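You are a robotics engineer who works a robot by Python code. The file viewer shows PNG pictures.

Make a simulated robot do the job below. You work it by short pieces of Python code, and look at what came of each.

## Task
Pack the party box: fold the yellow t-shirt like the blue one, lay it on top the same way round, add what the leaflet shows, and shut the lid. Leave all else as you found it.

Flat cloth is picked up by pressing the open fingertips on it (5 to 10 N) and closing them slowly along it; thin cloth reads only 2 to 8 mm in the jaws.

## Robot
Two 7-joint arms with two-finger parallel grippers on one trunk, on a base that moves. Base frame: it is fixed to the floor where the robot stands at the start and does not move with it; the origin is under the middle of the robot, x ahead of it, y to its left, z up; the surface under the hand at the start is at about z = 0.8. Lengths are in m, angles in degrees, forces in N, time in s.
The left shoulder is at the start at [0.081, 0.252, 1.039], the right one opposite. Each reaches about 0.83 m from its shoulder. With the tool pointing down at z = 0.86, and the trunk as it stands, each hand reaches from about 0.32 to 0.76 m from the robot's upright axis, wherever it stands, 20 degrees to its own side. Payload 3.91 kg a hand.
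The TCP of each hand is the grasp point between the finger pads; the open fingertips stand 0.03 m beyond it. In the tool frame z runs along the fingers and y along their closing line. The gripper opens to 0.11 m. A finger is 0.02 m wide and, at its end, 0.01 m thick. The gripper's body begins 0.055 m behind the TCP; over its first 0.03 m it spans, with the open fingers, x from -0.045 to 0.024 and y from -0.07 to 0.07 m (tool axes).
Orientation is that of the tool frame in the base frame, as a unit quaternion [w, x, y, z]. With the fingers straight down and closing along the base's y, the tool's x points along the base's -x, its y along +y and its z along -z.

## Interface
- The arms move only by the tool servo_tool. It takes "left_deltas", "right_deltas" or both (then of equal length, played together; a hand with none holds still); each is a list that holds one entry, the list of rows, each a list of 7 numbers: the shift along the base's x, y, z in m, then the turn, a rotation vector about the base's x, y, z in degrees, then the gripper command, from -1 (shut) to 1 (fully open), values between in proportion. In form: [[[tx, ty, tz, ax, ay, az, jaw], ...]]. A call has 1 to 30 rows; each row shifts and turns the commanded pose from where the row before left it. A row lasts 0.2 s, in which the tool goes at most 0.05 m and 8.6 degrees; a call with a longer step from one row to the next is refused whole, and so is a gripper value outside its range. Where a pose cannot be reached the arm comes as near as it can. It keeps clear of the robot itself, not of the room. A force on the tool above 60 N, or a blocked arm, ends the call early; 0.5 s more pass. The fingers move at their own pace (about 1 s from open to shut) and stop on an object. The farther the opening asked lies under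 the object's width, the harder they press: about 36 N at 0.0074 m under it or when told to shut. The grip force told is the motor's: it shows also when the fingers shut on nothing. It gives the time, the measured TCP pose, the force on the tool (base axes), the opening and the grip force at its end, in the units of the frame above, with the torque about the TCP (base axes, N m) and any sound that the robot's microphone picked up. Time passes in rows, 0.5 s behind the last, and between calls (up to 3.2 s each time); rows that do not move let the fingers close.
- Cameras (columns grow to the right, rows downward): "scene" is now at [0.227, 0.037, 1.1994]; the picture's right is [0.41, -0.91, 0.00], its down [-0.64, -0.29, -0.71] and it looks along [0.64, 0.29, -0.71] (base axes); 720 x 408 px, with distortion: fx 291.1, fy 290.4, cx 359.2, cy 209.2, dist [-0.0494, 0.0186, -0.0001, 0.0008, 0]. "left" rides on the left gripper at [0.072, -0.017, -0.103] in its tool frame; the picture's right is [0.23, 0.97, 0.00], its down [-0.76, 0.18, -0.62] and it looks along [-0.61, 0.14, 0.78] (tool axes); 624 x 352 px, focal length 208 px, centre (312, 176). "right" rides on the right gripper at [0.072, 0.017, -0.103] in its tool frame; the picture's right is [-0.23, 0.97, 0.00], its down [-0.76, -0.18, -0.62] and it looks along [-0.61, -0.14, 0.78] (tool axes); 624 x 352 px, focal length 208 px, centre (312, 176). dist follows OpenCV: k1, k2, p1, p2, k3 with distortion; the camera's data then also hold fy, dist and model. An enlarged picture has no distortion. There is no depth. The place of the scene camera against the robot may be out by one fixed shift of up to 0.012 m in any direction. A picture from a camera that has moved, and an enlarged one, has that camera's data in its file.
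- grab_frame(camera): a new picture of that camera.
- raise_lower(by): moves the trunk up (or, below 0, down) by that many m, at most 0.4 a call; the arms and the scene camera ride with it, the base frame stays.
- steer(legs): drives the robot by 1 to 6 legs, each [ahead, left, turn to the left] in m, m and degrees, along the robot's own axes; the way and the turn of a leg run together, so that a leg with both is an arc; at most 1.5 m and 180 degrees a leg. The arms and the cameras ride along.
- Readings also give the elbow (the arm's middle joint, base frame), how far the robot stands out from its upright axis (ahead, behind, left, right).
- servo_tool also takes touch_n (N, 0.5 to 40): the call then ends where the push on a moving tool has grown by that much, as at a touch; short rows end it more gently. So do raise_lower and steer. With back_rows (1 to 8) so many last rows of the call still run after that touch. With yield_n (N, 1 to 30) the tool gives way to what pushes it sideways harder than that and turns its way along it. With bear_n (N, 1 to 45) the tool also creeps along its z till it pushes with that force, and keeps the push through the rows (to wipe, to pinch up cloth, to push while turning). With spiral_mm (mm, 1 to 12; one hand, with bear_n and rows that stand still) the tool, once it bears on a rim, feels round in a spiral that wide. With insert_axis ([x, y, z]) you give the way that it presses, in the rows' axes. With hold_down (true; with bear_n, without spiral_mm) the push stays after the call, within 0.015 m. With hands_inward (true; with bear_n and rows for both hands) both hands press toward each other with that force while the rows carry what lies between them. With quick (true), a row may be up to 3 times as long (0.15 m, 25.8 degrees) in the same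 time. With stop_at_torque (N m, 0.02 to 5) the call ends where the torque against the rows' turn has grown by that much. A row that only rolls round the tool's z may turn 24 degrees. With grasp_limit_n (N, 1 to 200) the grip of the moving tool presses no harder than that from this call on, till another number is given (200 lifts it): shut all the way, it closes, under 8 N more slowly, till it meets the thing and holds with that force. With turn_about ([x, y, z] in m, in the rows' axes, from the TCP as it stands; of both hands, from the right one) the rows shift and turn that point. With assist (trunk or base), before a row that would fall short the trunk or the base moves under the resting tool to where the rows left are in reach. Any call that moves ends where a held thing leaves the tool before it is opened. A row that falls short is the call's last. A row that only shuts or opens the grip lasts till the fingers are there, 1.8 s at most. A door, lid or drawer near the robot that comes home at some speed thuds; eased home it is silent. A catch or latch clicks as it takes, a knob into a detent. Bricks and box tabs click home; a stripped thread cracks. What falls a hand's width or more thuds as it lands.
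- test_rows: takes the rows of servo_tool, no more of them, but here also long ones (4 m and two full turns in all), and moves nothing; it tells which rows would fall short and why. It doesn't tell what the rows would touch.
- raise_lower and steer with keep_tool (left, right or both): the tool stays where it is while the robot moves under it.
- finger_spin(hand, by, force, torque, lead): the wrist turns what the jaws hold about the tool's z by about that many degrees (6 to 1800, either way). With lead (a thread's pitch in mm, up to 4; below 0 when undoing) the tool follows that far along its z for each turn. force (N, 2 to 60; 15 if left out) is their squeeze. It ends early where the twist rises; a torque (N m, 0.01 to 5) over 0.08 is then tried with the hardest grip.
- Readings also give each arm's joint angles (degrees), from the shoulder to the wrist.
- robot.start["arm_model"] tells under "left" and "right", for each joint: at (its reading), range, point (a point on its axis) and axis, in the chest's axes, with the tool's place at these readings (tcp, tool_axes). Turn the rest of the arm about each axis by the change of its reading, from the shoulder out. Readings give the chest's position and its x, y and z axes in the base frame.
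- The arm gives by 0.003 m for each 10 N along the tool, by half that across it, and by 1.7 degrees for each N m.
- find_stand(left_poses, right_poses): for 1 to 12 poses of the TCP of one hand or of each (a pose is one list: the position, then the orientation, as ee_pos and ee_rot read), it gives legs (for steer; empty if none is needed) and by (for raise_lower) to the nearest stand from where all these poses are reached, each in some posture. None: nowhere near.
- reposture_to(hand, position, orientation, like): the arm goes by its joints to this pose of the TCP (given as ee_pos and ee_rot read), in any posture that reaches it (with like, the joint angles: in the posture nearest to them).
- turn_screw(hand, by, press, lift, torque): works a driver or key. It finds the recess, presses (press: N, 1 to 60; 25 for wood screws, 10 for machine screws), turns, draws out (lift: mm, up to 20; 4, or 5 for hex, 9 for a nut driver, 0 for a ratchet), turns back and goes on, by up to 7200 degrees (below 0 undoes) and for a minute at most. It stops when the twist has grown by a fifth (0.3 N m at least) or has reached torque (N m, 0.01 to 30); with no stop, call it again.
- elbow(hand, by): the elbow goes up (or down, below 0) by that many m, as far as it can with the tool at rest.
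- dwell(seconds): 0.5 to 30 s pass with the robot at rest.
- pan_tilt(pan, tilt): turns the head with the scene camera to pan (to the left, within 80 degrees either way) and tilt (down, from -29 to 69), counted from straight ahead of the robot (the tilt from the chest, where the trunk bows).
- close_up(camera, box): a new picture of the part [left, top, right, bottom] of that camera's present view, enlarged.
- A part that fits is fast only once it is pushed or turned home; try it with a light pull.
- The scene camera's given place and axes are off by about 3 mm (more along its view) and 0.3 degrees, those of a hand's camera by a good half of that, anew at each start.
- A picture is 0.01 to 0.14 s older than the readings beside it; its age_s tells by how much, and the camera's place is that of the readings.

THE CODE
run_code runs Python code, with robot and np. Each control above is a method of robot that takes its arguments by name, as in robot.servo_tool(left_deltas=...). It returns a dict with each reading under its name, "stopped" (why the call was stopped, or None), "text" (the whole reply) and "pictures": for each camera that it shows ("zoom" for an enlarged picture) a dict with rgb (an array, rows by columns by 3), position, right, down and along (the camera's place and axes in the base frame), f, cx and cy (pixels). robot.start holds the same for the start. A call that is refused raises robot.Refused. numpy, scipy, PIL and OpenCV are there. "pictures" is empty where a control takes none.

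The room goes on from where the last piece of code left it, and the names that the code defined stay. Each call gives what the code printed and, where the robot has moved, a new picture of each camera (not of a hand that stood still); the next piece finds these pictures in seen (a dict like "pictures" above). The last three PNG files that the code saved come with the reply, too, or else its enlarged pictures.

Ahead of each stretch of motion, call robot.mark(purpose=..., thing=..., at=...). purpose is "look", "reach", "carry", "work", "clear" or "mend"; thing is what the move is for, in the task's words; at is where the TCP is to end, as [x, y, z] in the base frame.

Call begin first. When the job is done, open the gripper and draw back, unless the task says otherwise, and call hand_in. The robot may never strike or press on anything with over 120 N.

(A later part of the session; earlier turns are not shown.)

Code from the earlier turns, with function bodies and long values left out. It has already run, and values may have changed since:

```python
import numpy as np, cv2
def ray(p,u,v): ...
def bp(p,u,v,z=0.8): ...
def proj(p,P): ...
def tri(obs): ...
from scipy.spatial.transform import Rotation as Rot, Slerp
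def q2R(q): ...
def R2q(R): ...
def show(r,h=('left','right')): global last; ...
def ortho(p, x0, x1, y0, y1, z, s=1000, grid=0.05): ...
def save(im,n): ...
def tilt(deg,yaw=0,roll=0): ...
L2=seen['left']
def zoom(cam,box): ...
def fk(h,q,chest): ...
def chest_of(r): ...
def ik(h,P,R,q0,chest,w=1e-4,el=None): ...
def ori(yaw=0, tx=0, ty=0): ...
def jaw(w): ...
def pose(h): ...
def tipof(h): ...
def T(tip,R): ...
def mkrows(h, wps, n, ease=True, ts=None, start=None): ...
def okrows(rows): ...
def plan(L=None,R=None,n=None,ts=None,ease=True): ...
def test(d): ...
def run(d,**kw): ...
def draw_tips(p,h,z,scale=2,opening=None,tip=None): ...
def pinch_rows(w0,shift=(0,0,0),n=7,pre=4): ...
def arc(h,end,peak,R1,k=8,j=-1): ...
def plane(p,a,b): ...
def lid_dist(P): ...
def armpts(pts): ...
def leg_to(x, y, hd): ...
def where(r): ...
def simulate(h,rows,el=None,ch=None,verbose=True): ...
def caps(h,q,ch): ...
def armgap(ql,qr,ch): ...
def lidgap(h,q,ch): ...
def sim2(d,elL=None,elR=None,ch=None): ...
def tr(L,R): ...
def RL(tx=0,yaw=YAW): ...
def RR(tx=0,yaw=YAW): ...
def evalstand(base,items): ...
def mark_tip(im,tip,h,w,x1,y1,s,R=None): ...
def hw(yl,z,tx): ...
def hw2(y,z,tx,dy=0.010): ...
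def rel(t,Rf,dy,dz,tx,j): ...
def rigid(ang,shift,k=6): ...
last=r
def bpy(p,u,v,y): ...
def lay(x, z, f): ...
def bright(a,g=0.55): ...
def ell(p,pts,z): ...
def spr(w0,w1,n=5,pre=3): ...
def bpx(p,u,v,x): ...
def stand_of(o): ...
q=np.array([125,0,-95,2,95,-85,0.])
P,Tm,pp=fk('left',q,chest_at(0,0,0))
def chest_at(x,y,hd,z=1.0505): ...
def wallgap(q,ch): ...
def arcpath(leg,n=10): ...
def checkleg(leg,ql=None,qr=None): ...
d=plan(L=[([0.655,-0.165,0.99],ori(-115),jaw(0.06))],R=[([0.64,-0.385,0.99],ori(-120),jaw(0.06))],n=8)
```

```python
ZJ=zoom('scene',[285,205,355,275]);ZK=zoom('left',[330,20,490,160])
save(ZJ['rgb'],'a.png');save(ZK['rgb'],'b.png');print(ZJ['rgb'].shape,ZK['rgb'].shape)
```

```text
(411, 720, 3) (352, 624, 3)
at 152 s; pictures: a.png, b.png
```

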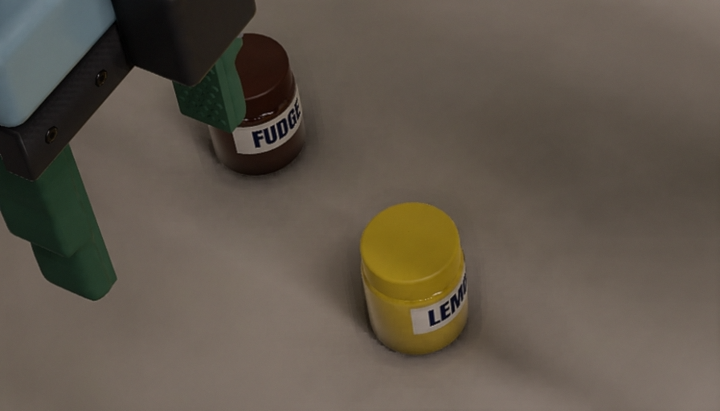

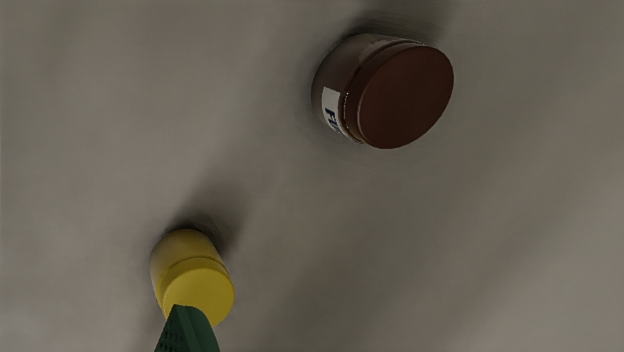

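```python
def circ(c,r,z,n=60):
    t=np.linspace(0,2*np.pi,n);return np.stack([c[0]+r*np.cos(t),c[1]+r*np.sin(t),np.full(n,z)],1)
def drawc(p,items,scale=1):
    im=cv2.resize(bright(p['rgb'],0.75),None,fx=scale,fy=scale,interpolation=cv2.INTER_CUBIC)
    for c,r,z in items: cv2.polylines(im,[((proj(p,circ(c,r,z))+.5)*scale*16).astype(np.int32)],True,(0,255,255),1,cv2.LINE_AA,4)
    return im
print(tri([(ZJ,411,243),(ZK,198,298)]),tri([(ZJ,252,66),(ZK,406,98)]))
for z in (0.845,0.85):
    print(z,ell(ZJ,[(362,243),(411,203),(460,241),(411,283)],z),ell(ZK,[(358,118),(420,47),(453,78),(388,148),(380,68),(437,120)],z),ell(ZK,[(163,298),(198,268),(234,296)],z))
print('bottom',ell(ZJ,[(371,325),(385,346),(418,355),(450,344),(466,320)],0.801),ell(ZK,[(311,95),(322,62),(350,36),(375,34)],0.801))
```

```text
(array([0.6507, 0.458 , 0.8506]), [0.000623642572051079, 0.0006236425720511781]) (array([0.6953, 0.5657, 0.846 ]), [0.0001029090864640208, 0.00010290908646407672])
0.845 (array([0.6534, 0.4607]), np.float64(0.018484387669026055)) (array([0.6959, 0.5649]), np.float64(0.018545390735420695)) (array([0.6544, 0.454 ]), np.float64(0.018783532544950864))
0.85 (array([0.6506, 0.4584]), np.float64(0.018311700938192052)) (array([0.693 , 0.5648]), np.float64(0.018171943479399426)) (array([0.6523, 0.4562]), np.float64(0.018405289843682116))
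bottom (array([0.6502, 0.4591]), np.float64(0.019324005051241672)) (array([0.6927, 0.565 ]), np.float64(0.019431005891519186))
at 152 s; pictures: none, as the robot has not moved
```

```python
def lean(yaw,t):
    # yaw as in ori; t>0 swings the fingers toward the camera side (tool +x) about the closing line
    return ori(yaw)*Rot.from_euler('y',t,degrees=True)
print(lean(-111.4,14).apply([0,0,1]),lean(-111.4,0).apply([1,0,0]))
GL=lean(-111.4,-12);GR=lean(-111.4,14)
def G(p,R,over=0.008): return np.array(p,float)-R.apply([0,0,0.03-over])
j=jaw(0.06)
d=plan(L=[(G([0.67,0.56,0.94],GL),lean(-105,-9),j),(G([0.693,0.565,0.882],GL),GL,j)],R=[(G([0.65,0.41,0.94],GR),lean(-105,10),j),(G([0.651,0.458,0.882],GR),GR,j)],n=10,ts=[0.6,1])
sim2(d,elL=1.13,elR=1.13)
if test(d):
    r=run(d);print('wall',wallgap(last['left_joint angles'],chest_of(last)))
    Ll=robot.grab_frame(camera='left')['pictures']['left'];Rr=robot.grab_frame(camera='right')['pictures']['right']
    save(drawc(zoom('left',[230,70,410,210]),[((0.693,0.565),0.0183,0.85),((0.693,0.565),0.0193,0.801)]),'a.png')
    save(drawc(zoom('right',[230,70,410,210]),[((0.651,0.458),0.0183,0.85),((0.651,0.458),0.0193,0.801)]),'b.png')
```

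```text
[ 0.0883  0.2252 -0.9703] [0.3649 0.9311 0.    ]
gap [0.065 0.061 0.058 0.057 0.057 0.05  0.042 0.037 0.034 0.032] 
lid 0.652 0.145 elY 0.657 err 0.0 [  92.   10.  -76.   39.   83.  -89. -113.] [  94.    4.  -92.   76. -111.   72.   34.]
10 rows: every row is in reach
t 154.5 stopped None
left [0.694, 0.5679, 0.905] [0.058, 0.82, 0.563, -0.088] F [0.0, 0.1, -1.1] open 0.06 0.1 J [92.8, 10.7, -78.0, 39.1, 84.6, -89.0, -112.9] el [0.4069, 0.5713, 1.1298]
right [0.6493, 0.4516, 0.9037] [-0.071, 0.819, 0.56, 0.102] F [-0.1, -0.3, 0.8] open 0.0602 0.0 J [90.4, 4.4, -87.2, 75.6, -114.7, 74.9, 32.5] el [0.6595, 0.1032, 1.1121]
  > left joints allow a turn about the tool's z of: [60.0, -280.0]
  > right joints allow a turn about the tool's z of: [160.0, -210.0]
wall 0.10060333268250946
at 154 s; pictures: scene, right, left, a.png, b.png
```

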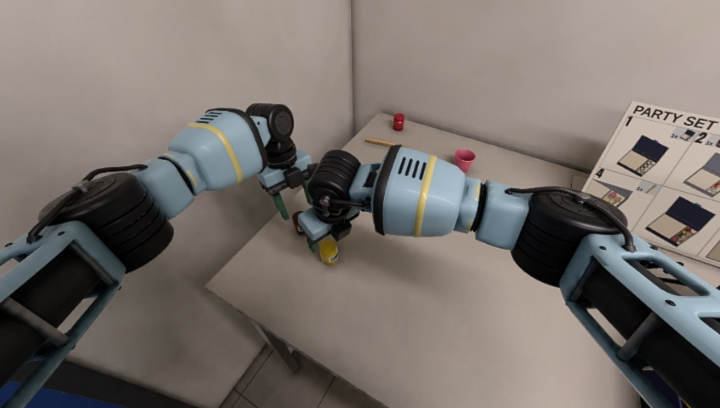

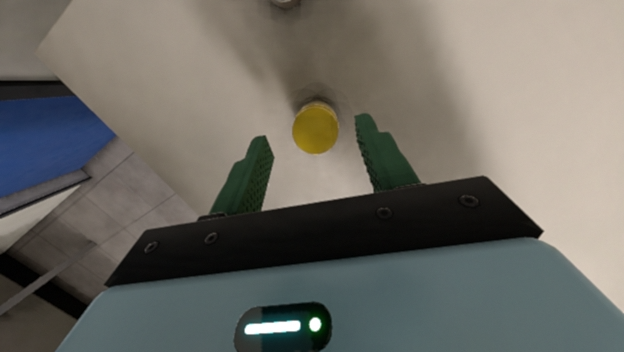

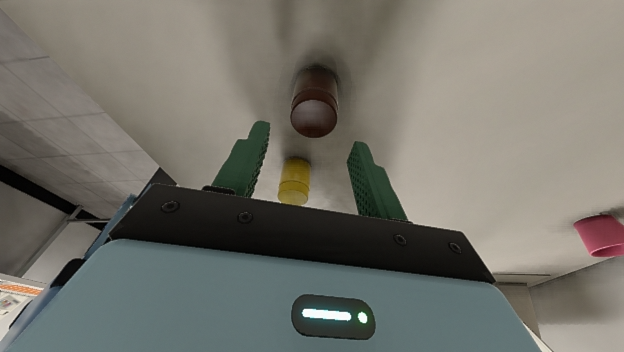

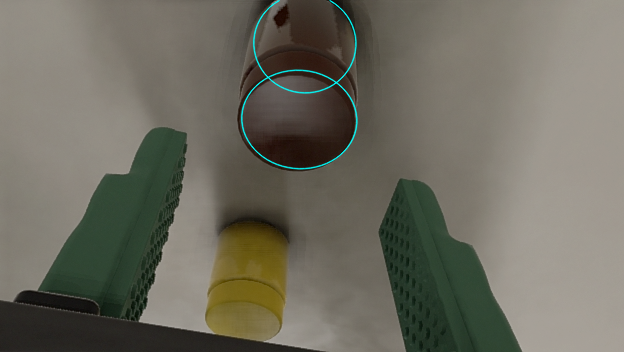

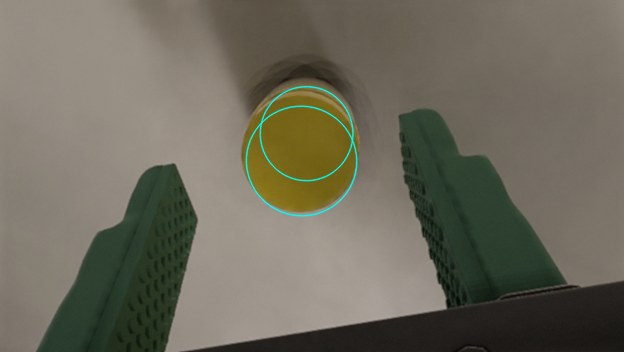

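```python
j=jaw(0.056)
d=plan(L=[(G([0.6925,0.5645,0.836],GL),GL,j)],R=[(G([0.651,0.459,0.836],GR),GR,j)],n=5)
if test(d):
    r=run(d)
    rows=[[0,0,0,0,0,0,jaw(0.045)],[0,0,0,0,0,0,-1],[0,0,0,0,0,0,-1]]
    r=run(dict(left_deltas=[rows],right_deltas=[rows]))
    GRASP={h:pose(h) for h in ('left','right')}
    ZgL=zoom('left',[230,70,410,210]);ZgR=zoom('right',[230,70,410,210])
    save(drawc(ZgL,[((0.693,0.565),0.0183,0.85),((0.693,0.565),0.0193,0.801)]),'a.png')
    save(drawc(ZgR,[((0.651,0.458),0.0183,0.85),((0.651,0.458),0.0193,0.801)]),'b.png')
```

```text
5 rows: every row is in reach
t 156.0 stopped None
left [0.6943, 0.5688, 0.859] [0.06, 0.823, 0.558, -0.086] F [0.0, -1.0, 0.0] open 0.0559 0.1 J [89.4, 6.4, -77.8, 29.7, 82.9, -84.6, -118.9] el [0.4131, 0.5466, 1.1106]
right [0.6495, 0.4533, 0.8573] [-0.067, 0.819, 0.561, 0.101] F [-0.1, 0.0, 0.5] open 0.056 0.1 J [86.7, 2.4, -89.5, 70.4, -117.2, 70.8, 30.8] el [0.6459, 0.1087, 1.0913]
  > left joints allow a turn about the tool's z of: [50.0, -290.0]
  > right joints allow a turn about the tool's z of: [160.0, -200.0]
t 157.3 stopped None
left [0.6942, 0.5688, 0.8589] [0.06, 0.823, 0.558, -0.086] F [0.4, -0.3, 0.7] open 0.0375 35.2 J [89.4, 6.5, -77.8, 29.8, 82.9, -84.6, -118.9] el [0.4124, 0.5456, 1.1121]
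right [0.6495, 0.4533, 0.8573] [-0.067, 0.819, 0.561, 0.101] F [0.1, 0.2, -1.1] open 0.0 28.0 J [86.7, 2.4, -89.5, 70.4, -117.2, 70.8, 30.9] el [0.6459, 0.1087, 1.0913]
  > left joints allow a turn about the tool's z of: [50.0, -290.0]
  > right joints allow a turn about the tool's z of: [160.0, -200.0]
at 157 s; pictures: scene, right, left, a.png, b.png
```

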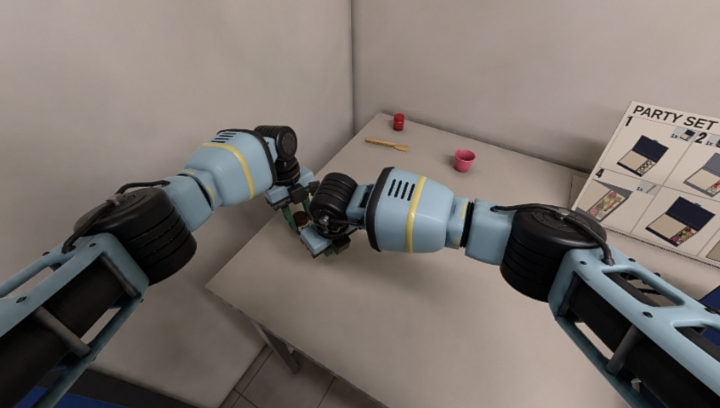

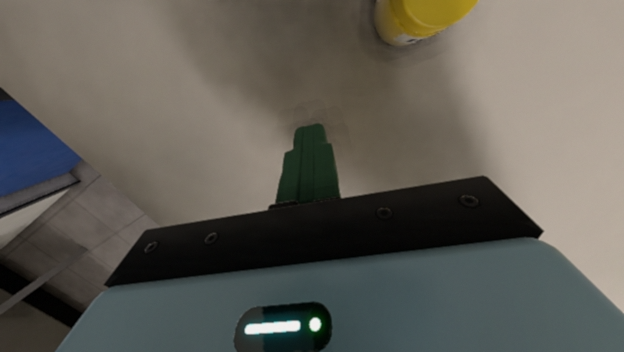

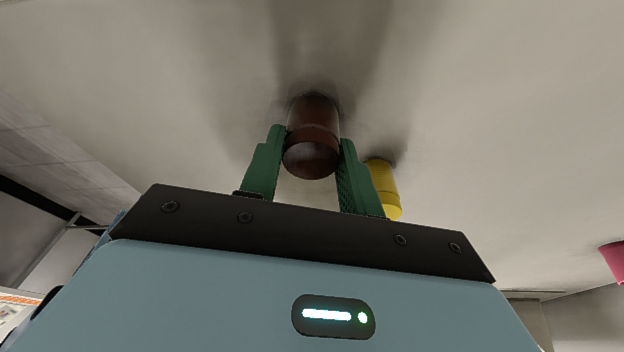

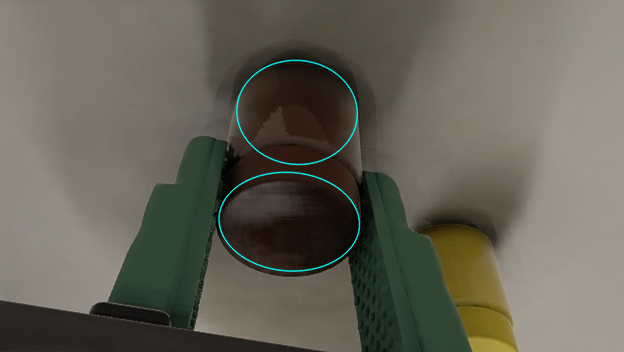

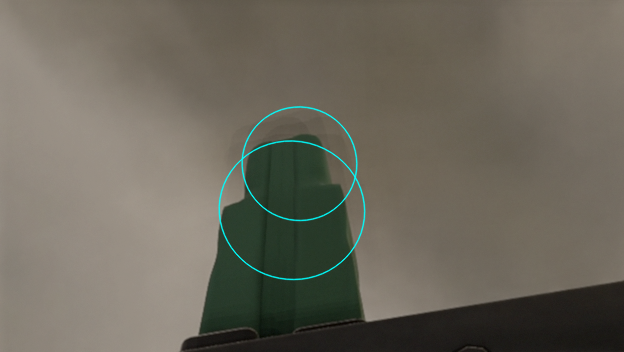

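```python
print(r['text'][-600:])
ZA=zoom('right',[350,0,500,85]);ZC=zoom('left',[340,135,450,235])
save(bright(ZA['rgb'],0.8),'a.png');save(bright(ZC['rgb'],0.8),'b.png')
```

```text
0.1]
right_torque: [-0.03, -0.01, 0.02]
right_opening: 0.0
right_grip_force: 28.0
right_joint angles: [86.7, 2.4, -89.5, 70.4, -117.2, 70.8, 30.9]
right_elbow: [0.6459, 0.1087, 1.0913]
left joints allow a turn about the tool's z of: [50.0, -290.0]
right joints allow a turn about the tool's z of: [160.0, -200.0]
trunk travel left (down, up): [-0.466, 0.048]
robot x, y, heading: [0.2264, 0.1461, 28.8]
stands out: [0.7, 0.28, 0.332, 0.313]
chest position: [0.2416, 0.1567, 1.2163]
chest axes: [[0.8344, 0.4579, -0.3067], [-0.4811, 0.8767, 0.0], [0.2689, 0.1476, 0.9518]]
head pan, tilt: [0.0, 48.0]
at 157 s; pictures: a.png, b.png
```

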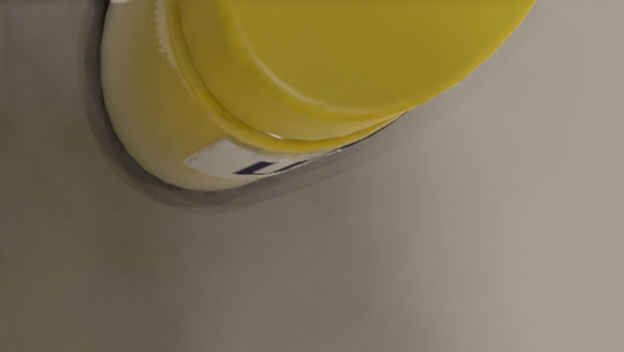

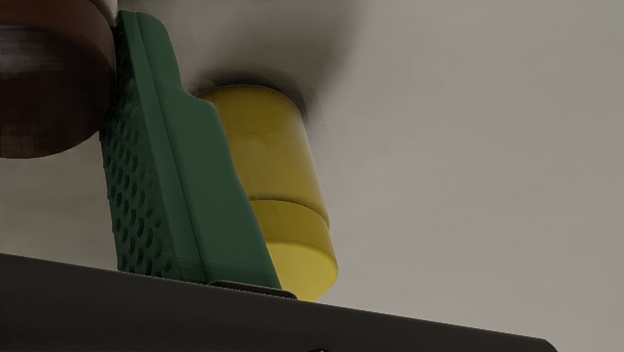

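```python
c1=ell(ZA,[(101,40),(103,95),(125,150),(170,183),(215,191)],0.8015);c2=ell(ZC,[(200,96),(240,85),(275,90),(300,112)],0.8015);print(c1,c2)
print(bp(ZA,320,113,0.85),bp(ZC,338,268,0.85))
LEM=c1[0]
robot.mark(purpose='mend',thing='lemon jar',at=[float(LEM[0]),float(LEM[1]),0.855])
pl=pose('left')[0];pr=pose('right')[0]
GR2=lean(-105,5)
d=plan(L=[(pl+[0,0.002,0.04],GL,-1),(pl+[-0.02,0.04,0.09],GL,-1),([0.65,0.635,0.97],GL,-1)],R=[(pr+[0,0,0.04],GR,jaw(0.02)),(pr+[0.01,0.005,0.055],GR,jaw(0.05)),(G([LEM[0],LEM[1],0.885],GR2),GR2,jaw(0.06))],n=10,ts=[0.35,0.65,1])
sim2(d)
print(wallgap(ik('left',np.array([0.65,0.635,0.97]),GL,np.array(last['left_joint angles']),chest_of(last),el=1.16)[0],chest_of(last)))
ok=test(d)
```

```text
(array([0.7477, 0.4949]), np.float64(0.020333769113913498)) (array([0.7444, 0.4914]), np.float64(0.018677543169635324))
[0.7347 0.4813 0.85  ] [0.7624 0.4935 0.85  ]
gap [0.032 0.033 0.034 0.033 0.04  0.047 0.039 0.036 0.043 0.052] 
lid 0.696 0.256 elY 0.61 err 0.0063 [  87.   19.  -49.   52.   64. -107. -116.] [  93.  -22.  -55.   11. -131.   77.  -15.]
0.03448701123971978
10 rows: right hand would fall short: row 10 (row 10: the arm is stretched; short by 0.014 m and 1.0 degrees; the last pose is in reach with the trunk moved by -0.05 m; with assist the robot looks for a place from which the rows are in reach)
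at 157 s; pictures: scene
```

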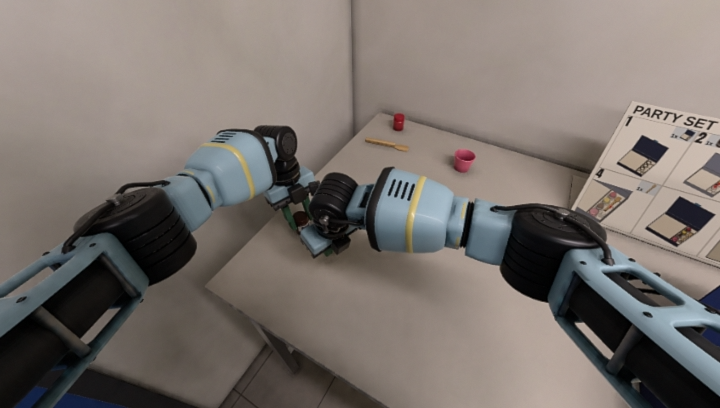

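```python
ch=chest_at(*last['robot x, y, heading'],1.117)
GR2=lean(-100,6)
qr,e,_,pr_=ik('right',G([0.746,0.493,0.834],GR2),GR2,np.array(last['right_joint angles']),ch,el=1.06);print(qr.round(0),e)
for P in ([0.69,0.625,0.97],[0.66,0.62,0.97],[0.72,0.635,0.96]):
    ql,e,_,pl_=ik('left',np.array(P),GL,np.array(last['left_joint angles']),ch,el=1.11);print(P,ql.round(0),round(e,4),'wall',round(wallgap(ql,ch),3),'gap',round(armgap(ql,qr,ch),3))
d=plan(L=[(pl+[0,0.002,0.04],GL,-1),([0.685,0.60,0.945],GL,-1),([0.68,0.615,0.96],GL,-1)],R=[(pr+[0,0,0.04],GR,jaw(0.02)),(pr+[0.015,0.003,0.06],GR,jaw(0.05)),([0.69,0.46,0.925],GR,jaw(0.06))],n=8,ts=[0.4,0.75,1])
sim2(d);ok=test(d)
```

```text
[ 108.   -8.  -82.   42. -103.   83.   -2.] 9.776967954579919e-06
[0.69, 0.625, 0.97] [ 116.   20.  -75.   50.   91. -104. -109.] 0.0 wall 0.044 gap 0.054
[0.66, 0.62, 0.97] [ 116.   28.  -77.   63.   95. -103. -103.] 0.0 wall 0.049 gap 0.057
[0.72, 0.635, 0.96] [ 117.    9.  -72.   28.   84. -104. -121.] 0.0 wall 0.034 gap 0.05
gap [0.032 0.033 0.033 0.034 0.042 0.044 0.045 0.046] 
lid 0.696 0.257 elY 0.578 err 0.0 [  88.   11.  -44.   41.   56. -105. -120.] [  86.    2.  -73.   68. -122.   83.   21.]
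8 rows: every row is in reach
at 157 s; pictures: scene
```

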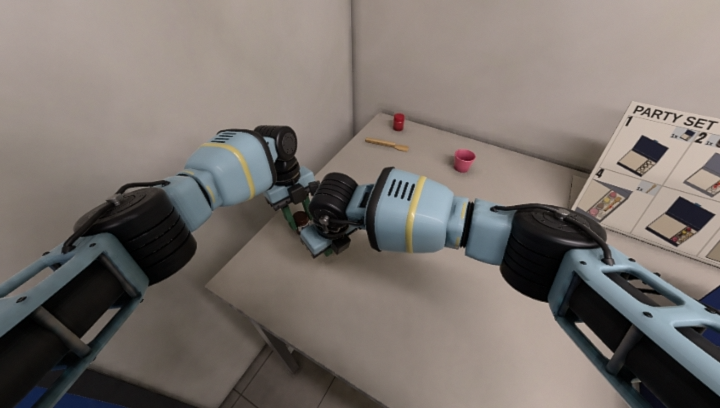

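```python
r=run(d,grasp_limit_n=14)
r=robot.raise_lower(by=-0.1,keep_tool='both');show(r);where(r);print('wall',wallgap(last['left_joint angles'],chest_of(last)))
j=jaw(0.06)
d=plan(R=[(G([0.746,0.493,0.882],GR2),GR2,j)],n=5)
if test(d):
    r=run(d)
    Zr=zoom('right',[230,60,410,200]);save(drawc(Zr,[((0.746,0.493),0.0183,0.85),((0.746,0.493),0.0193,0.801)]),'b.png')
```

```text
t 159.4 stopped None
left [0.6811, 0.6149, 0.958] [0.06, 0.82, 0.562, -0.085] F [0.2, -0.9, -0.6] open 0.0378 15.9 J [97.4, 16.1, -77.1, 41.3, 86.8, -94.0, -115.5] el [0.3935, 0.6001, 1.1588]
right [0.6897, 0.4612, 0.9246] [-0.068, 0.821, 0.558, 0.099] F [0.2, -0.5, 0.3] open 0.0603 0.0 J [92.9, 3.0, -84.8, 67.3, -111.2, 75.6, 25.1] el [0.6591, 0.1105, 1.1287]
  > left joints allow a turn about the tool's z of: [50.0, -280.0]
  > right joints allow a turn about the tool's z of: [170.0, -200.0]
t 161.3 stopped None
left [0.6806, 0.6152, 0.9585] [0.06, 0.82, 0.562, -0.085] F [-1.4, -0.9, -0.5] open 0.0378 15.7 J [115.4, 23.8, -72.6, 59.1, 90.4, -104.5, -103.7] el [0.3886, 0.6463, 1.0874]
right [0.6901, 0.4609, 0.9253] [-0.068, 0.821, 0.558, 0.099] F [1.2, 0.0, 0.4] open 0.0603 0.2 J [111.2, 5.8, -77.2, 79.6, -107.9, 88.4, 31.9] el [0.6997, 0.1132, 1.062]
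base [0.2264, 0.1461, 28.8] out [0.711, 0.302, 0.436, 0.324] chest [0.271, 0.1725, 1.1139] [0.7629, 0.4186, -0.4928] [-0.366, 0.148]
wall 0.05381473481545831
5 rows: every row is in reach
t 162.7 stopped None
right [0.7454, 0.4928, 0.9023] [-0.035, 0.764, 0.643, 0.039] F [0.3, 0.0, -0.8] open 0.0603 0.2 J [113.4, -6.4, -78.4, 46.3, -102.8, 88.6, 0.2] el [0.6619, 0.1739, 1.074]
  > right joints allow a turn about the tool's z of: [170.0, -170.0]
at 163 s; pictures: scene, right, left, b.png
```

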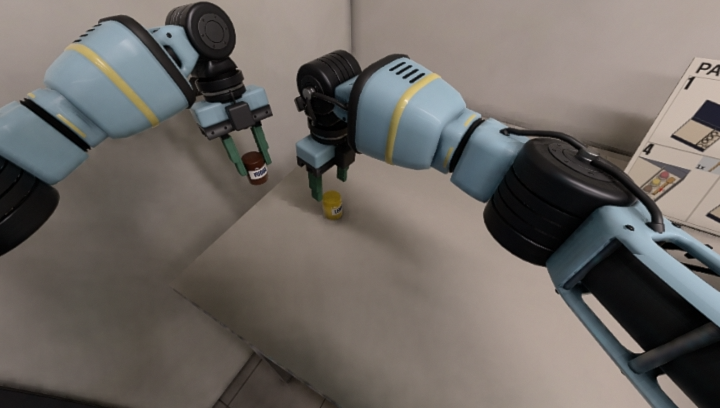

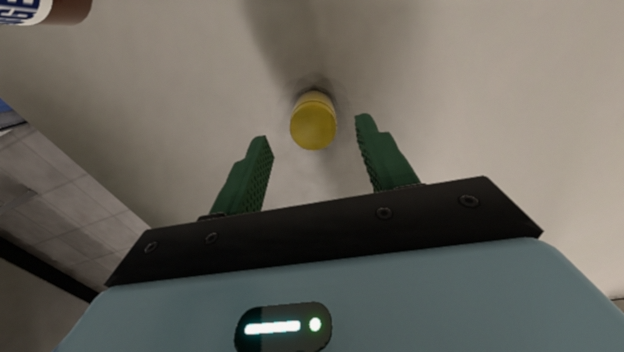

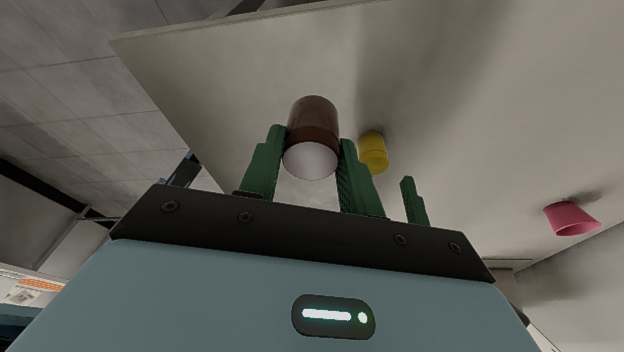

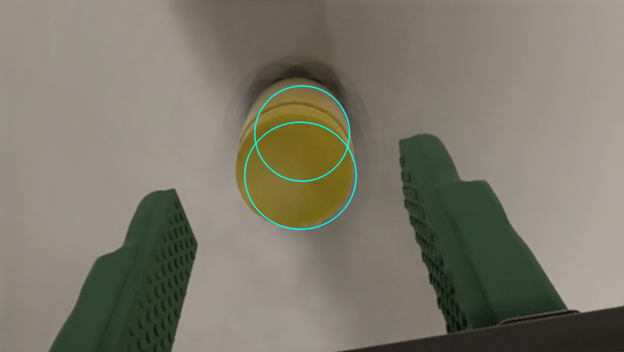

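```python
j=jaw(0.054)
d=plan(R=[(G([0.7447,0.4942,0.835],GR2),GR2,j)],n=5)
if test(d):
    r=run(d)
    save(drawc(zoom('right',[230,70,410,210]),[((0.7447,0.4942),0.0183,0.851)]),'a.png')
    rows=[[0,0,0,0,0,0,jaw(w)] for w in (0.049,0.044,0.040,0.036,0.030)]+[[0,0,0,0,0,0,-1]]
    r=run(dict(right_deltas=[rows]),grasp_limit_n=12)
    GRASP['right']=pose('right')
    ZgR=zoom('right',[230,70,410,210])
    save(drawc(ZgR,[((0.7447,0.4942),0.0183,0.851),((0.7447,0.4942),0.0193,0.801)]),'b.png')
```

```text
5 rows: every row is in reach
t 164.3 stopped None
right [0.7432, 0.4905, 0.8595] [-0.034, 0.767, 0.64, 0.042] F [0.3, 0.2, -0.2] open 0.0549 0.0 J [109.4, -6.1, -80.5, 46.6, -104.7, 84.4, 0.9] el [0.6592, 0.1718, 1.051]
  > right joints allow a turn about the tool's z of: [170.0, -170.0]
t 166.3 stopped None
right [0.7433, 0.4906, 0.8595] [-0.034, 0.767, 0.64, 0.042] F [0.5, 0.5, -0.3] open 0.0383 9.3 J [109.4, -6.1, -80.5, 46.5, -104.7, 84.4, 0.8] el [0.6592, 0.1718, 1.051]
  > right joints allow a turn about the tool's z of: [170.0, -170.0]
at 166 s; pictures: scene, right, a.png, b.png
```

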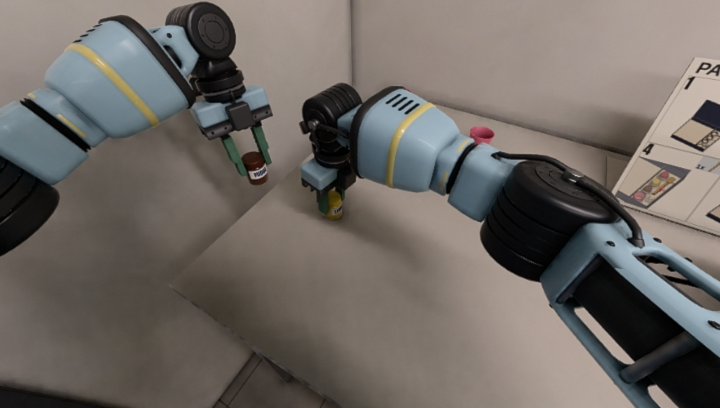

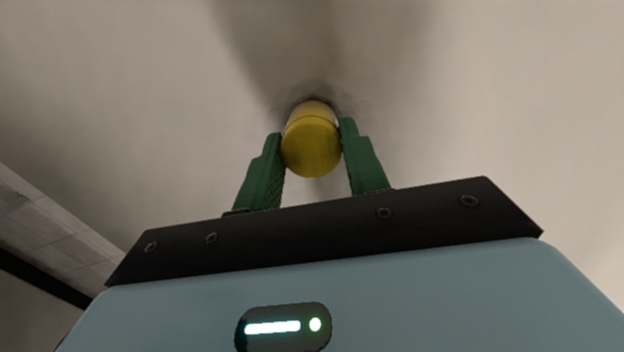

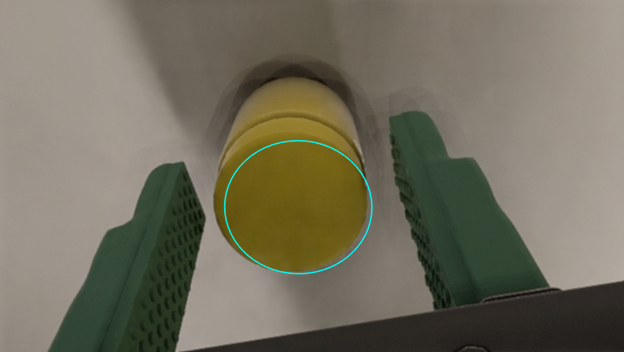

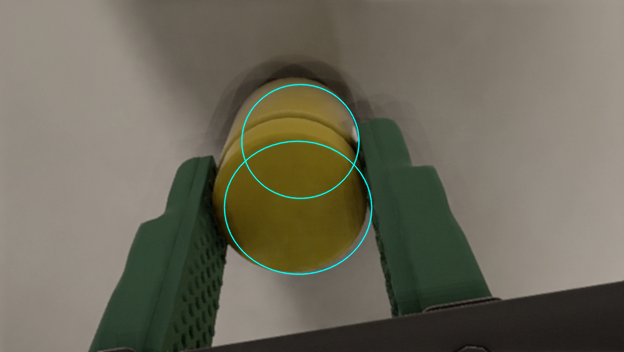

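```python
def relp(a,b,z):
    x,y,h=last['robot x, y, heading'];v=Rot.from_euler('z',h,degrees=True).apply([a,b,0]);return np.array([x+v[0],y+v[1],z])
hd=last['robot x, y, heading'][2]
pr=pose('right')[0];pl=pose('left')[0]
d=plan(L=[((pl+relp(0.53,0.16,0.97))/2+[0,0.02,0],lean(-95,-12),-1),(relp(0.53,0.16,0.97),lean(-90+hd,-12),-1)],R=[(pr+[-0.005,-0.02,0.07],GR2,-1),(relp(0.49,-0.03,0.965),lean(-90+hd,6),-1)],n=12,ts=[0.35,1])
sim2(d)
ch=chest_of(last);ql=ik('left',relp(0.53,0.16,0.97),lean(-90+hd,-12),np.array(last['left_joint angles']),ch,el=1.1)[0];qr=ik('right',relp(0.49,-0.03,0.965),lean(-90+hd,6),np.array(last['right_joint angles']),ch,el=1.1)[0]
leg=leg_to(0.17,-0.45,0);g=checkleg(leg,ql,qr);ok=test(d)
```

```text
gap [0.034 0.03  0.027 0.029 0.035 0.039 0.047 0.059 0.069 0.074 0.077 0.077] 
lid 0.702 0.173 elY 0.698 err 0.0 [114.  39. -74.  98.  94. -93. -31.] [108.  17. -67.  97. -98. 105. -14.]
leg [ -0.205  -0.569 -28.8  ] wall 0.019 lid 0.038 0.029 max x 0.241
12 rows: every row is in reach
at 166 s; pictures: scene
```

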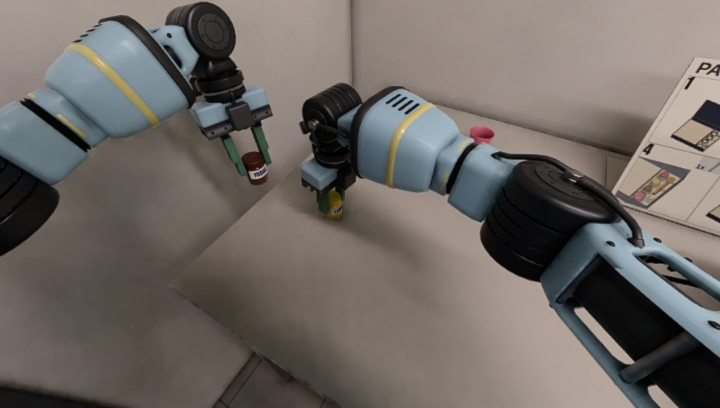

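```python
PL=relp(0.595,0.17,0.97);PR=relp(0.55,-0.03,0.965)
d=plan(L=[((pl+PL)/2+[0,0.005,0],lean(-90,-12),-1),(PL,lean(-90+hd,-12),-1)],R=[(pr+[-0.003,-0.015,0.07],GR2,-1),(PR,lean(-90+hd,6),-1)],n=10,ts=[0.4,1])
sim2(d)
ql=ik('left',PL,lean(-90+hd,-12),np.array(last['left_joint angles']),ch,el=1.1)[0];qr=ik('right',PR,lean(-90+hd,6),np.array(last['right_joint angles']),ch,el=1.1)[0]
def legs_to(*stands):
    global last
    keep=last;out=[]
    try:
        for s in stands:
            out.append(leg_to(*s));last=dict(last);last['robot x, y, heading']=list(s)
    finally: last=keep
    return out
def checklegs(stands,ql=None,qr=None):
    global last
    keep=last;g=1
    try:
        for s in stands:
            g=min(g,checkleg(leg_to(*s),ql,qr));last=dict(last);last['robot x, y, heading']=list(s)
    finally: last=keep
    return g
st=[(0.12,0.0,16),(0.11,-0.445,0)]
g=checklegs(st,ql,qr)
if test(d) and g>0.035:
    robot.mark(purpose='carry',thing='lemon jar and fudge jar',at=[0.6625,-0.475,0.865])
    r=run(d)
    print('wall',wallgap(last['left_joint angles'],chest_of(last)))
    r=robot.steer(legs=legs_to(*st));show(r);where(r)
```

```text
gap [0.034 0.028 0.023 0.02  0.023 0.028 0.04  0.058 0.069 0.079 0.084 0.087] 
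lid 0.725 0.2 elY 0.678 err 0.0 [114.  32. -73.  80.  91. -95. -42.] [ 108.   12.  -64.   82. -103.  106.  -25.]
leg [ -0.154  -0.095 -12.8  ] wall 0.039 lid 0.495 0.128 max x 0.226
leg [ -0.072  -0.441 -16.   ] wall 0.225 lid 0.042 0.064 max x 0.131
12 rows: every row is in reach
t 169.1 stopped None
left [0.6648, 0.5798, 0.9708] [0.088, 0.507, 0.856, -0.053] F [-0.3, 0.4, -1.0] open 0.0378 15.8 J [113.1, 31.4, -69.6, 79.9, 89.5, -97.1, -42.2] el [0.3541, 0.6752, 1.0778]
right [0.7233, 0.3833, 0.9641] [-0.045, 0.507, 0.86, 0.027] F [-0.6, -1.5, -1.7] open 0.0381 9.5 J [115.3, 15.4, -74.7, 82.2, -93.8, 97.9, -24.2] el [0.7219, 0.0663, 1.086]
  > left joints allow a turn about the tool's z of: [130.0, -210.0]
  > right joints allow a turn about the tool's z of: [200.0, -140.0]
wall 0.03992532030753576
t 174.9 stopped None
left [0.7023, -0.2678, 0.9715] [0.074, 0.704, 0.702, -0.075] F [-0.1, -0.5, -0.5] open 0.0378 16.3 J [113.0, 31.5, -69.4, 79.9, 89.6, -96.9, -42.4] el [0.4756, -0.0332, 1.078]
right [0.6576, -0.4698, 0.9651] [-0.037, 0.706, 0.706, 0.038] F [0.3, 0.0, -0.8] open 0.0381 9.6 J [115.3, 15.3, -74.7, 82.0, -93.7, 97.9, -24.2] el [0.5039, -0.7478, 1.0858]
base [0.1075, -0.4374, -0.1] out [0.651, 0.302, 0.48, 0.385] chest [0.1597, -0.4373, 1.1119] [0.8692, -0.0005, -0.4944] [-0.366, 0.148]
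at 175 s; pictures: scene, right, left
```

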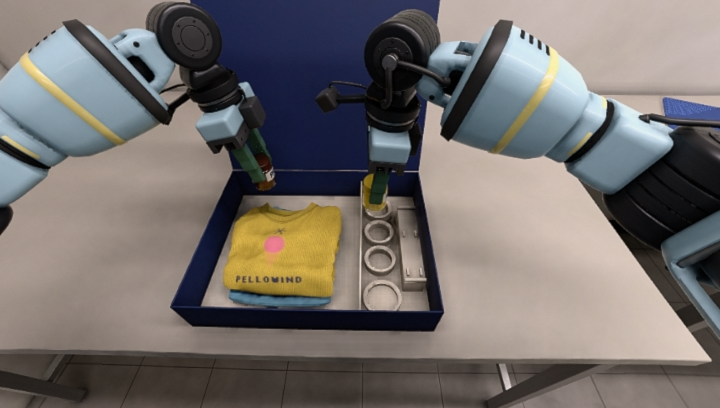

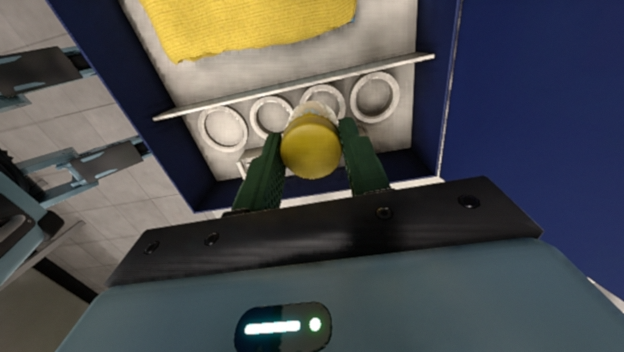

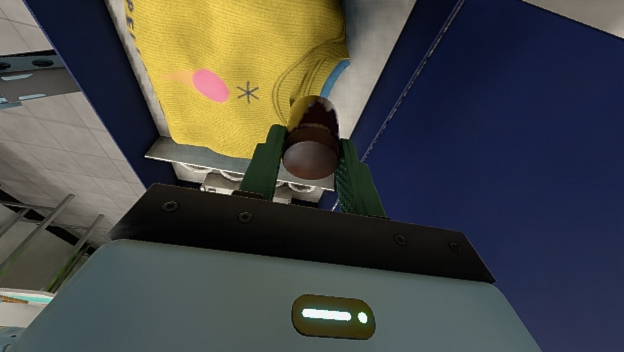

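```python
S=seen['scene'];print('scoop',tri([(S,274,244),(seen['left'],210,85)]),'star',tri([(S,280,230),(seen['left'],248,92)]))
Zr=zoom('right',[190,60,420,190])
a=ortho(Zr,0.49,0.77,-0.53,-0.42,0.825,3000,0.01);b=ortho(zoom('scene',[340,190,440,325]),0.49,0.77,-0.53,-0.42,0.825,3000,0.01)
save(np.hstack([a,b]),'a.png')
def jar_in_tool(h,c):
    P,R=GRASP[h];return R.inv().apply(np.array([c[0],c[1],0.801])-P),R.inv().apply([0,0,1])
JB={'left':jar_in_tool('left',(0.6928,0.5645)),'right':jar_in_tool('right',(0.7440,0.4945))};print(JB)
def jar_now(h):
    P,R=pose(h);return P+R.apply(JB[h][0]),R.apply(JB[h][1])
b_,ax=jar_now('right');print(b_,ax)
save(drawc(Zr,[(b_[:2],0.0193,b_[2]),(b_[:2],0.0183,b_[2]+0.051),((0.6625,-0.4752),0.0205,0.825),((0.6625,-0.4752),0.0277,0.825),((0.724,-0.4765),0.0205,0.825),((0.601,-0.474),0.0205,0.825)],2),'b.png')
```

```text
scoop (array([ 0.6003, -0.2958,  0.8643]), [0.0006766692478290865, 0.0006766692478292252]) star (array([ 0.6352, -0.2982,  0.8576]), [0.0007101676067498989, 0.0007101676067500229])
{'left': (array([0.0077, 0.0001, 0.0576]), array([-0.2086,  0.0028, -0.978 ])), 'right': (array([-0.0024, -0.0001,  0.0586]), array([ 0.1079,  0.0016, -0.9942]))}
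[ 0.6576 -0.466   0.9066] [0.0002 0.0019 1.    ]
at 175 s; pictures: a.png, b.png
```

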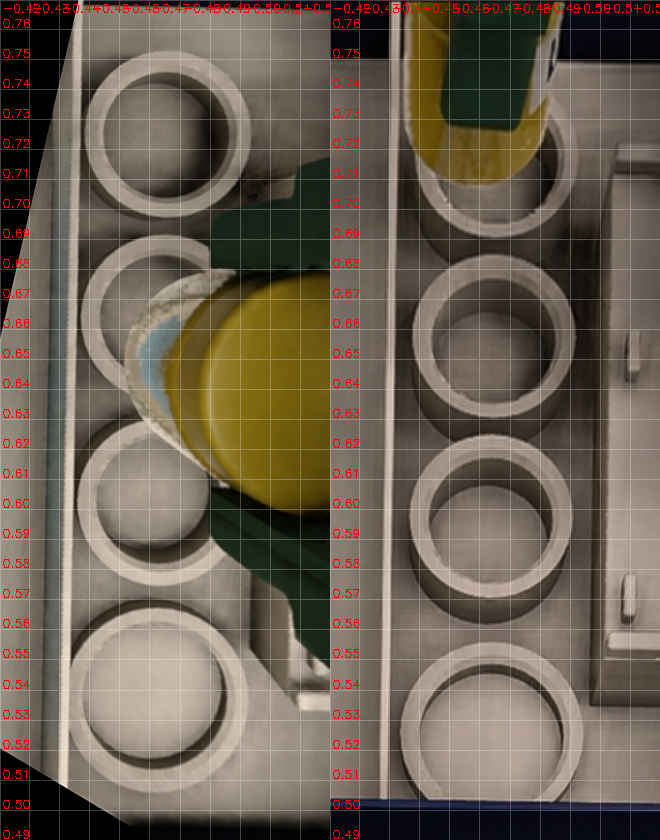

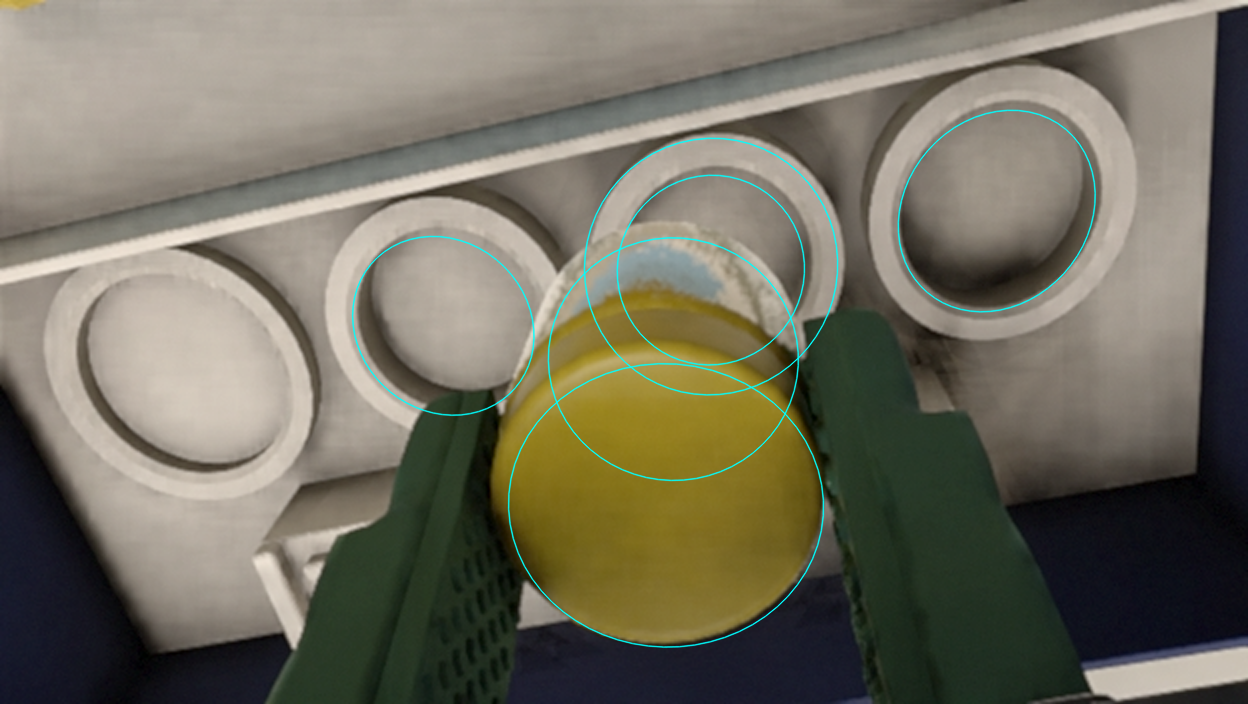

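```python
def h2(pts): return [((u+.5)/2-.5,(v+.5)/2-.5) for u,v in pts]
for dz in (0.049,0.051,0.053): print(dz,ell(Zr,h2([(493,480),(520,398),(580,356),(660,342),(760,375),(822,490),(780,595),(665,641),(545,595)]),b_[2]+dz))
print('bottom',ell(Zr,h2([(545,295),(590,243),(660,222),(735,245),(780,290)]),b_[2]+0.002))
for z in (0.82,0.825): print(z,ell(Zr,h2([(868,225),(910,110),(1020,63),(1110,100),(1137,180),(1090,295),(985,340),(895,305)]),z),ell(Zr,h2([(589,235),(630,165),(715,132),(810,175),(845,255),(835,315)]),z))
RPL=lean(-90,6)
def jar_pose(h,c,zb,R): return np.array([c[0],c[1],zb])-R.apply(JB[h][0])
d=plan(R=[(jar_pose('right',(0.6645,-0.4775),0.836,RPL),RPL,-1)],n=7)
if test(d):
    r=run(d);b_,ax=jar_now('right');print(b_)
    Zr=zoom('right',[230,60,400,190]);save(drawc(Zr,[(b_[:2],0.0193,b_[2]),(b_[:2],0.0183,b_[2]+0.051),((0.6635,-0.4755),0.0205,0.823),((0.6635,-0.4755),0.0277,0.823)],2),'a.png')
    Zs=zoom('scene',[350,195,410,260]);save(drawc(Zs,[(b_[:2],0.0193,b_[2])],1),'b.png')
```

```text
0.049 (array([ 0.6568, -0.4651]), np.float64(0.01941881565314124))
0.051 (array([ 0.6571, -0.4641]), np.float64(0.0190938351357944))
0.053 (array([ 0.6574, -0.4632]), np.float64(0.01876885461843567))
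bottom (array([ 0.6567, -0.464 ]), np.float64(0.020028011084530235))
0.82 (array([ 0.7262, -0.4772]), np.float64(0.02881282522082141)) (array([ 0.6633, -0.4767]), np.float64(0.029091845356419017))
0.825 (array([ 0.7252, -0.4758]), np.float64(0.028248089328610948)) (array([ 0.6635, -0.4754]), np.float64(0.028521640625796093))
7 rows: every row is in reach
t 176.6 stopped None
right [0.6644, -0.4815, 0.8934] [-0.037, 0.706, 0.706, 0.038] F [-0.3, -0.2, -0.4] open 0.0381 9.3 J [109.2, 17.3, -77.9, 82.0, -98.4, 91.9, -26.9] el [0.4974, -0.7607, 1.0493]
  > right joints allow a turn about the tool's z of: [210.0, -140.0]
[ 0.6644 -0.4777  0.8349]
at 177 s; pictures: scene, right, a.png, b.png
```

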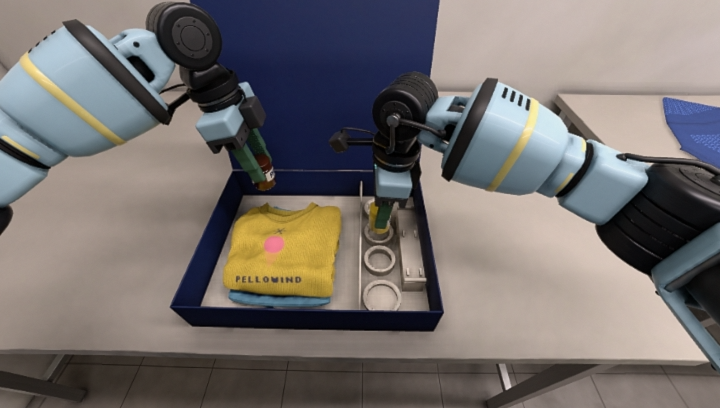

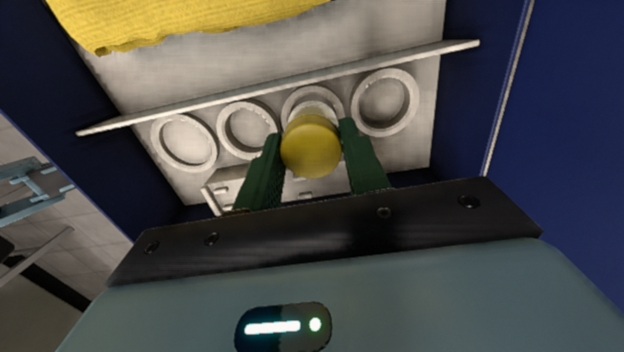

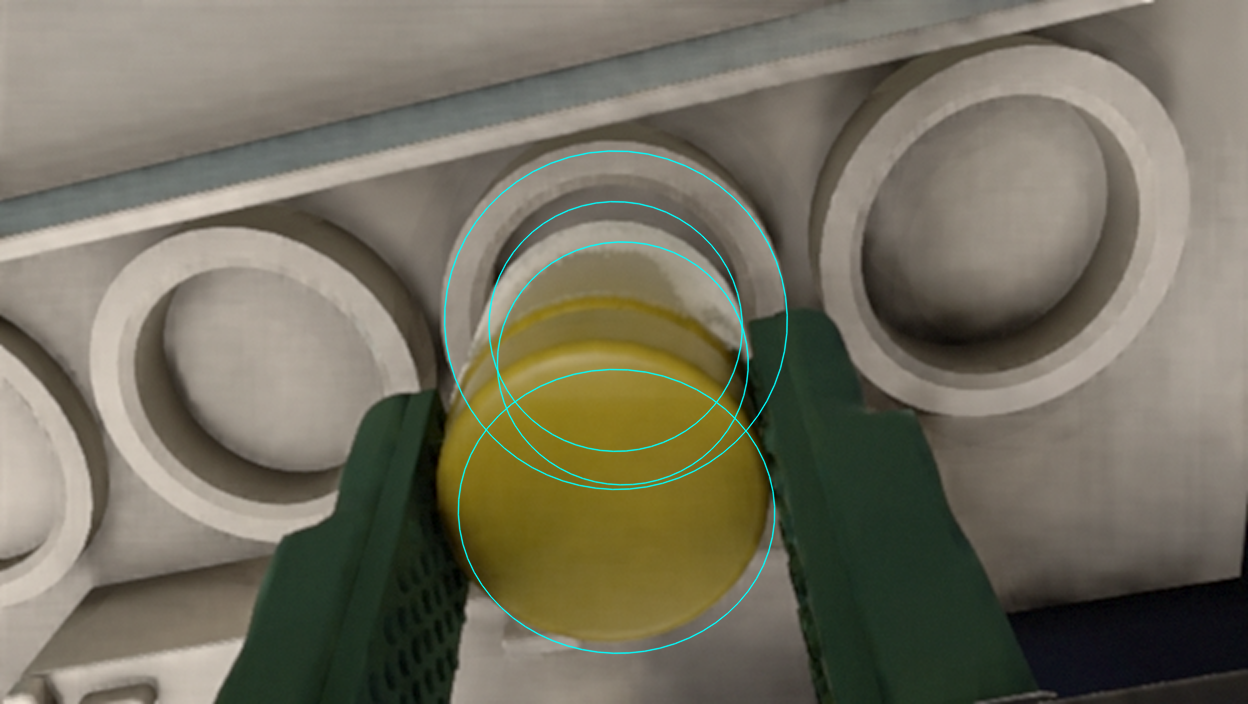

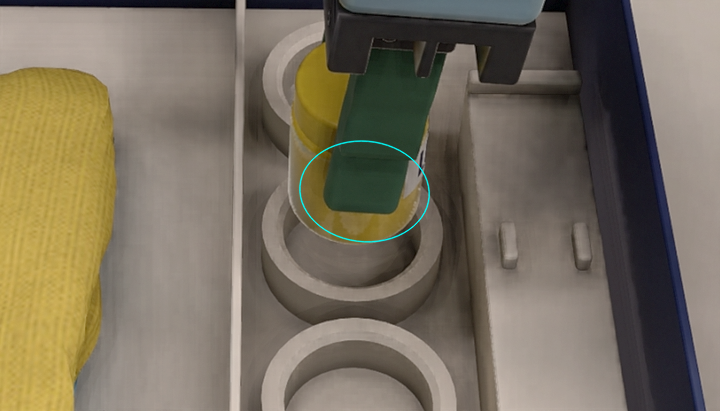

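```python
for z in (0.818,0.821,0.824,0.827):
    print(z,ell(Zr,h2([(820,270),(845,150),(930,68),(1030,44),(1140,85),(1190,200),(1130,345),(975,416),(860,370)]),z),ell(Zr,h2([(441,330),(470,225),(540,160),(620,140),(720,178),(783,280)]),z),ell(Zr,h2([(91,360),(130,265),(230,227),(340,268),(417,380),(280,541),(150,490)]),z))
print('jar',ell(Zr,h2([(495,292),(540,243),(620,221),(690,243),(740,310)]),b_[2]+0.002),ell(Zr,h2([(438,480),(480,390),(550,350),(620,342),(720,385),(769,490),(725,590),(610,641),(490,595)]),b_[2]+0.052))
```

```text
0.818 (array([ 0.7258, -0.4764]), np.float64(0.028764161709835888)) (array([ 0.6632, -0.4762]), np.float64(0.028643329098029937)) (array([ 0.5999, -0.4747]), np.float64(0.028390961998650748))
0.821 (array([ 0.7251, -0.4755]), np.float64(0.028296705127332514)) (array([ 0.6635, -0.4752]), np.float64(0.02817783620912376)) (array([ 0.6012, -0.4738]), np.float64(0.027929570416869772))
0.824 (array([ 0.7243, -0.4746]), np.float64(0.027829248544844674)) (array([ 0.6637, -0.4743]), np.float64(0.027712343320182537)) (array([ 0.6025, -0.4729]), np.float64(0.027468178835089715))
0.827 (array([ 0.7236, -0.4737]), np.float64(0.027361791962328522)) (array([ 0.664 , -0.4734]), np.float64(0.02724685043127171)) (array([ 0.6038, -0.472 ]), np.float64(0.02700678725330651))
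jar (array([ 0.6639, -0.4749]), np.float64(0.020060904369926833)) (array([ 0.6637, -0.4745]), np.float64(0.0186943221602026))
at 177 s; pictures: none, as the robot has not moved
```

```python
rows=[[-0.0002,-0.0002,-0.006,0,0,0,-1]]*2+[[0,0,-0.005,0,0,0,-1]]*3+[[0,0,-0.002,0,0,0,-1]]*4
r=run(dict(right_deltas=[rows]),touch_n=4);print(jar_now('right'))
save(zoom('scene',[350,195,410,260])['rgb'],'b.png')
```

```text
t 179.2 stopped stopped in row 9 (right hand): the force on the tool changed by as much as was asked; the commanded pose now lies on the row's line, as far along as the tool got
right [0.6655, -0.4811, 0.8616] [-0.037, 0.706, 0.706, 0.038] F [0.0, -0.6, 0.5] open 0.0381 9.9 J [106.6, 17.1, -79.4, 81.1, -100.6, 89.1, -27.7] el [0.4988, -0.759, 1.0329]
  > right joints allow a turn about the tool's z of: [210.0, -140.0]
  > stopped in row 9 (right hand): the force on the tool changed by as much as was asked; the commanded pose now lies on the row's line, as far along as the tool got
(array([ 0.6655, -0.4773,  0.8031]), array([0.0002, 0.0019, 1.    ]))
at 179 s; pictures: scene, right, b.png
```

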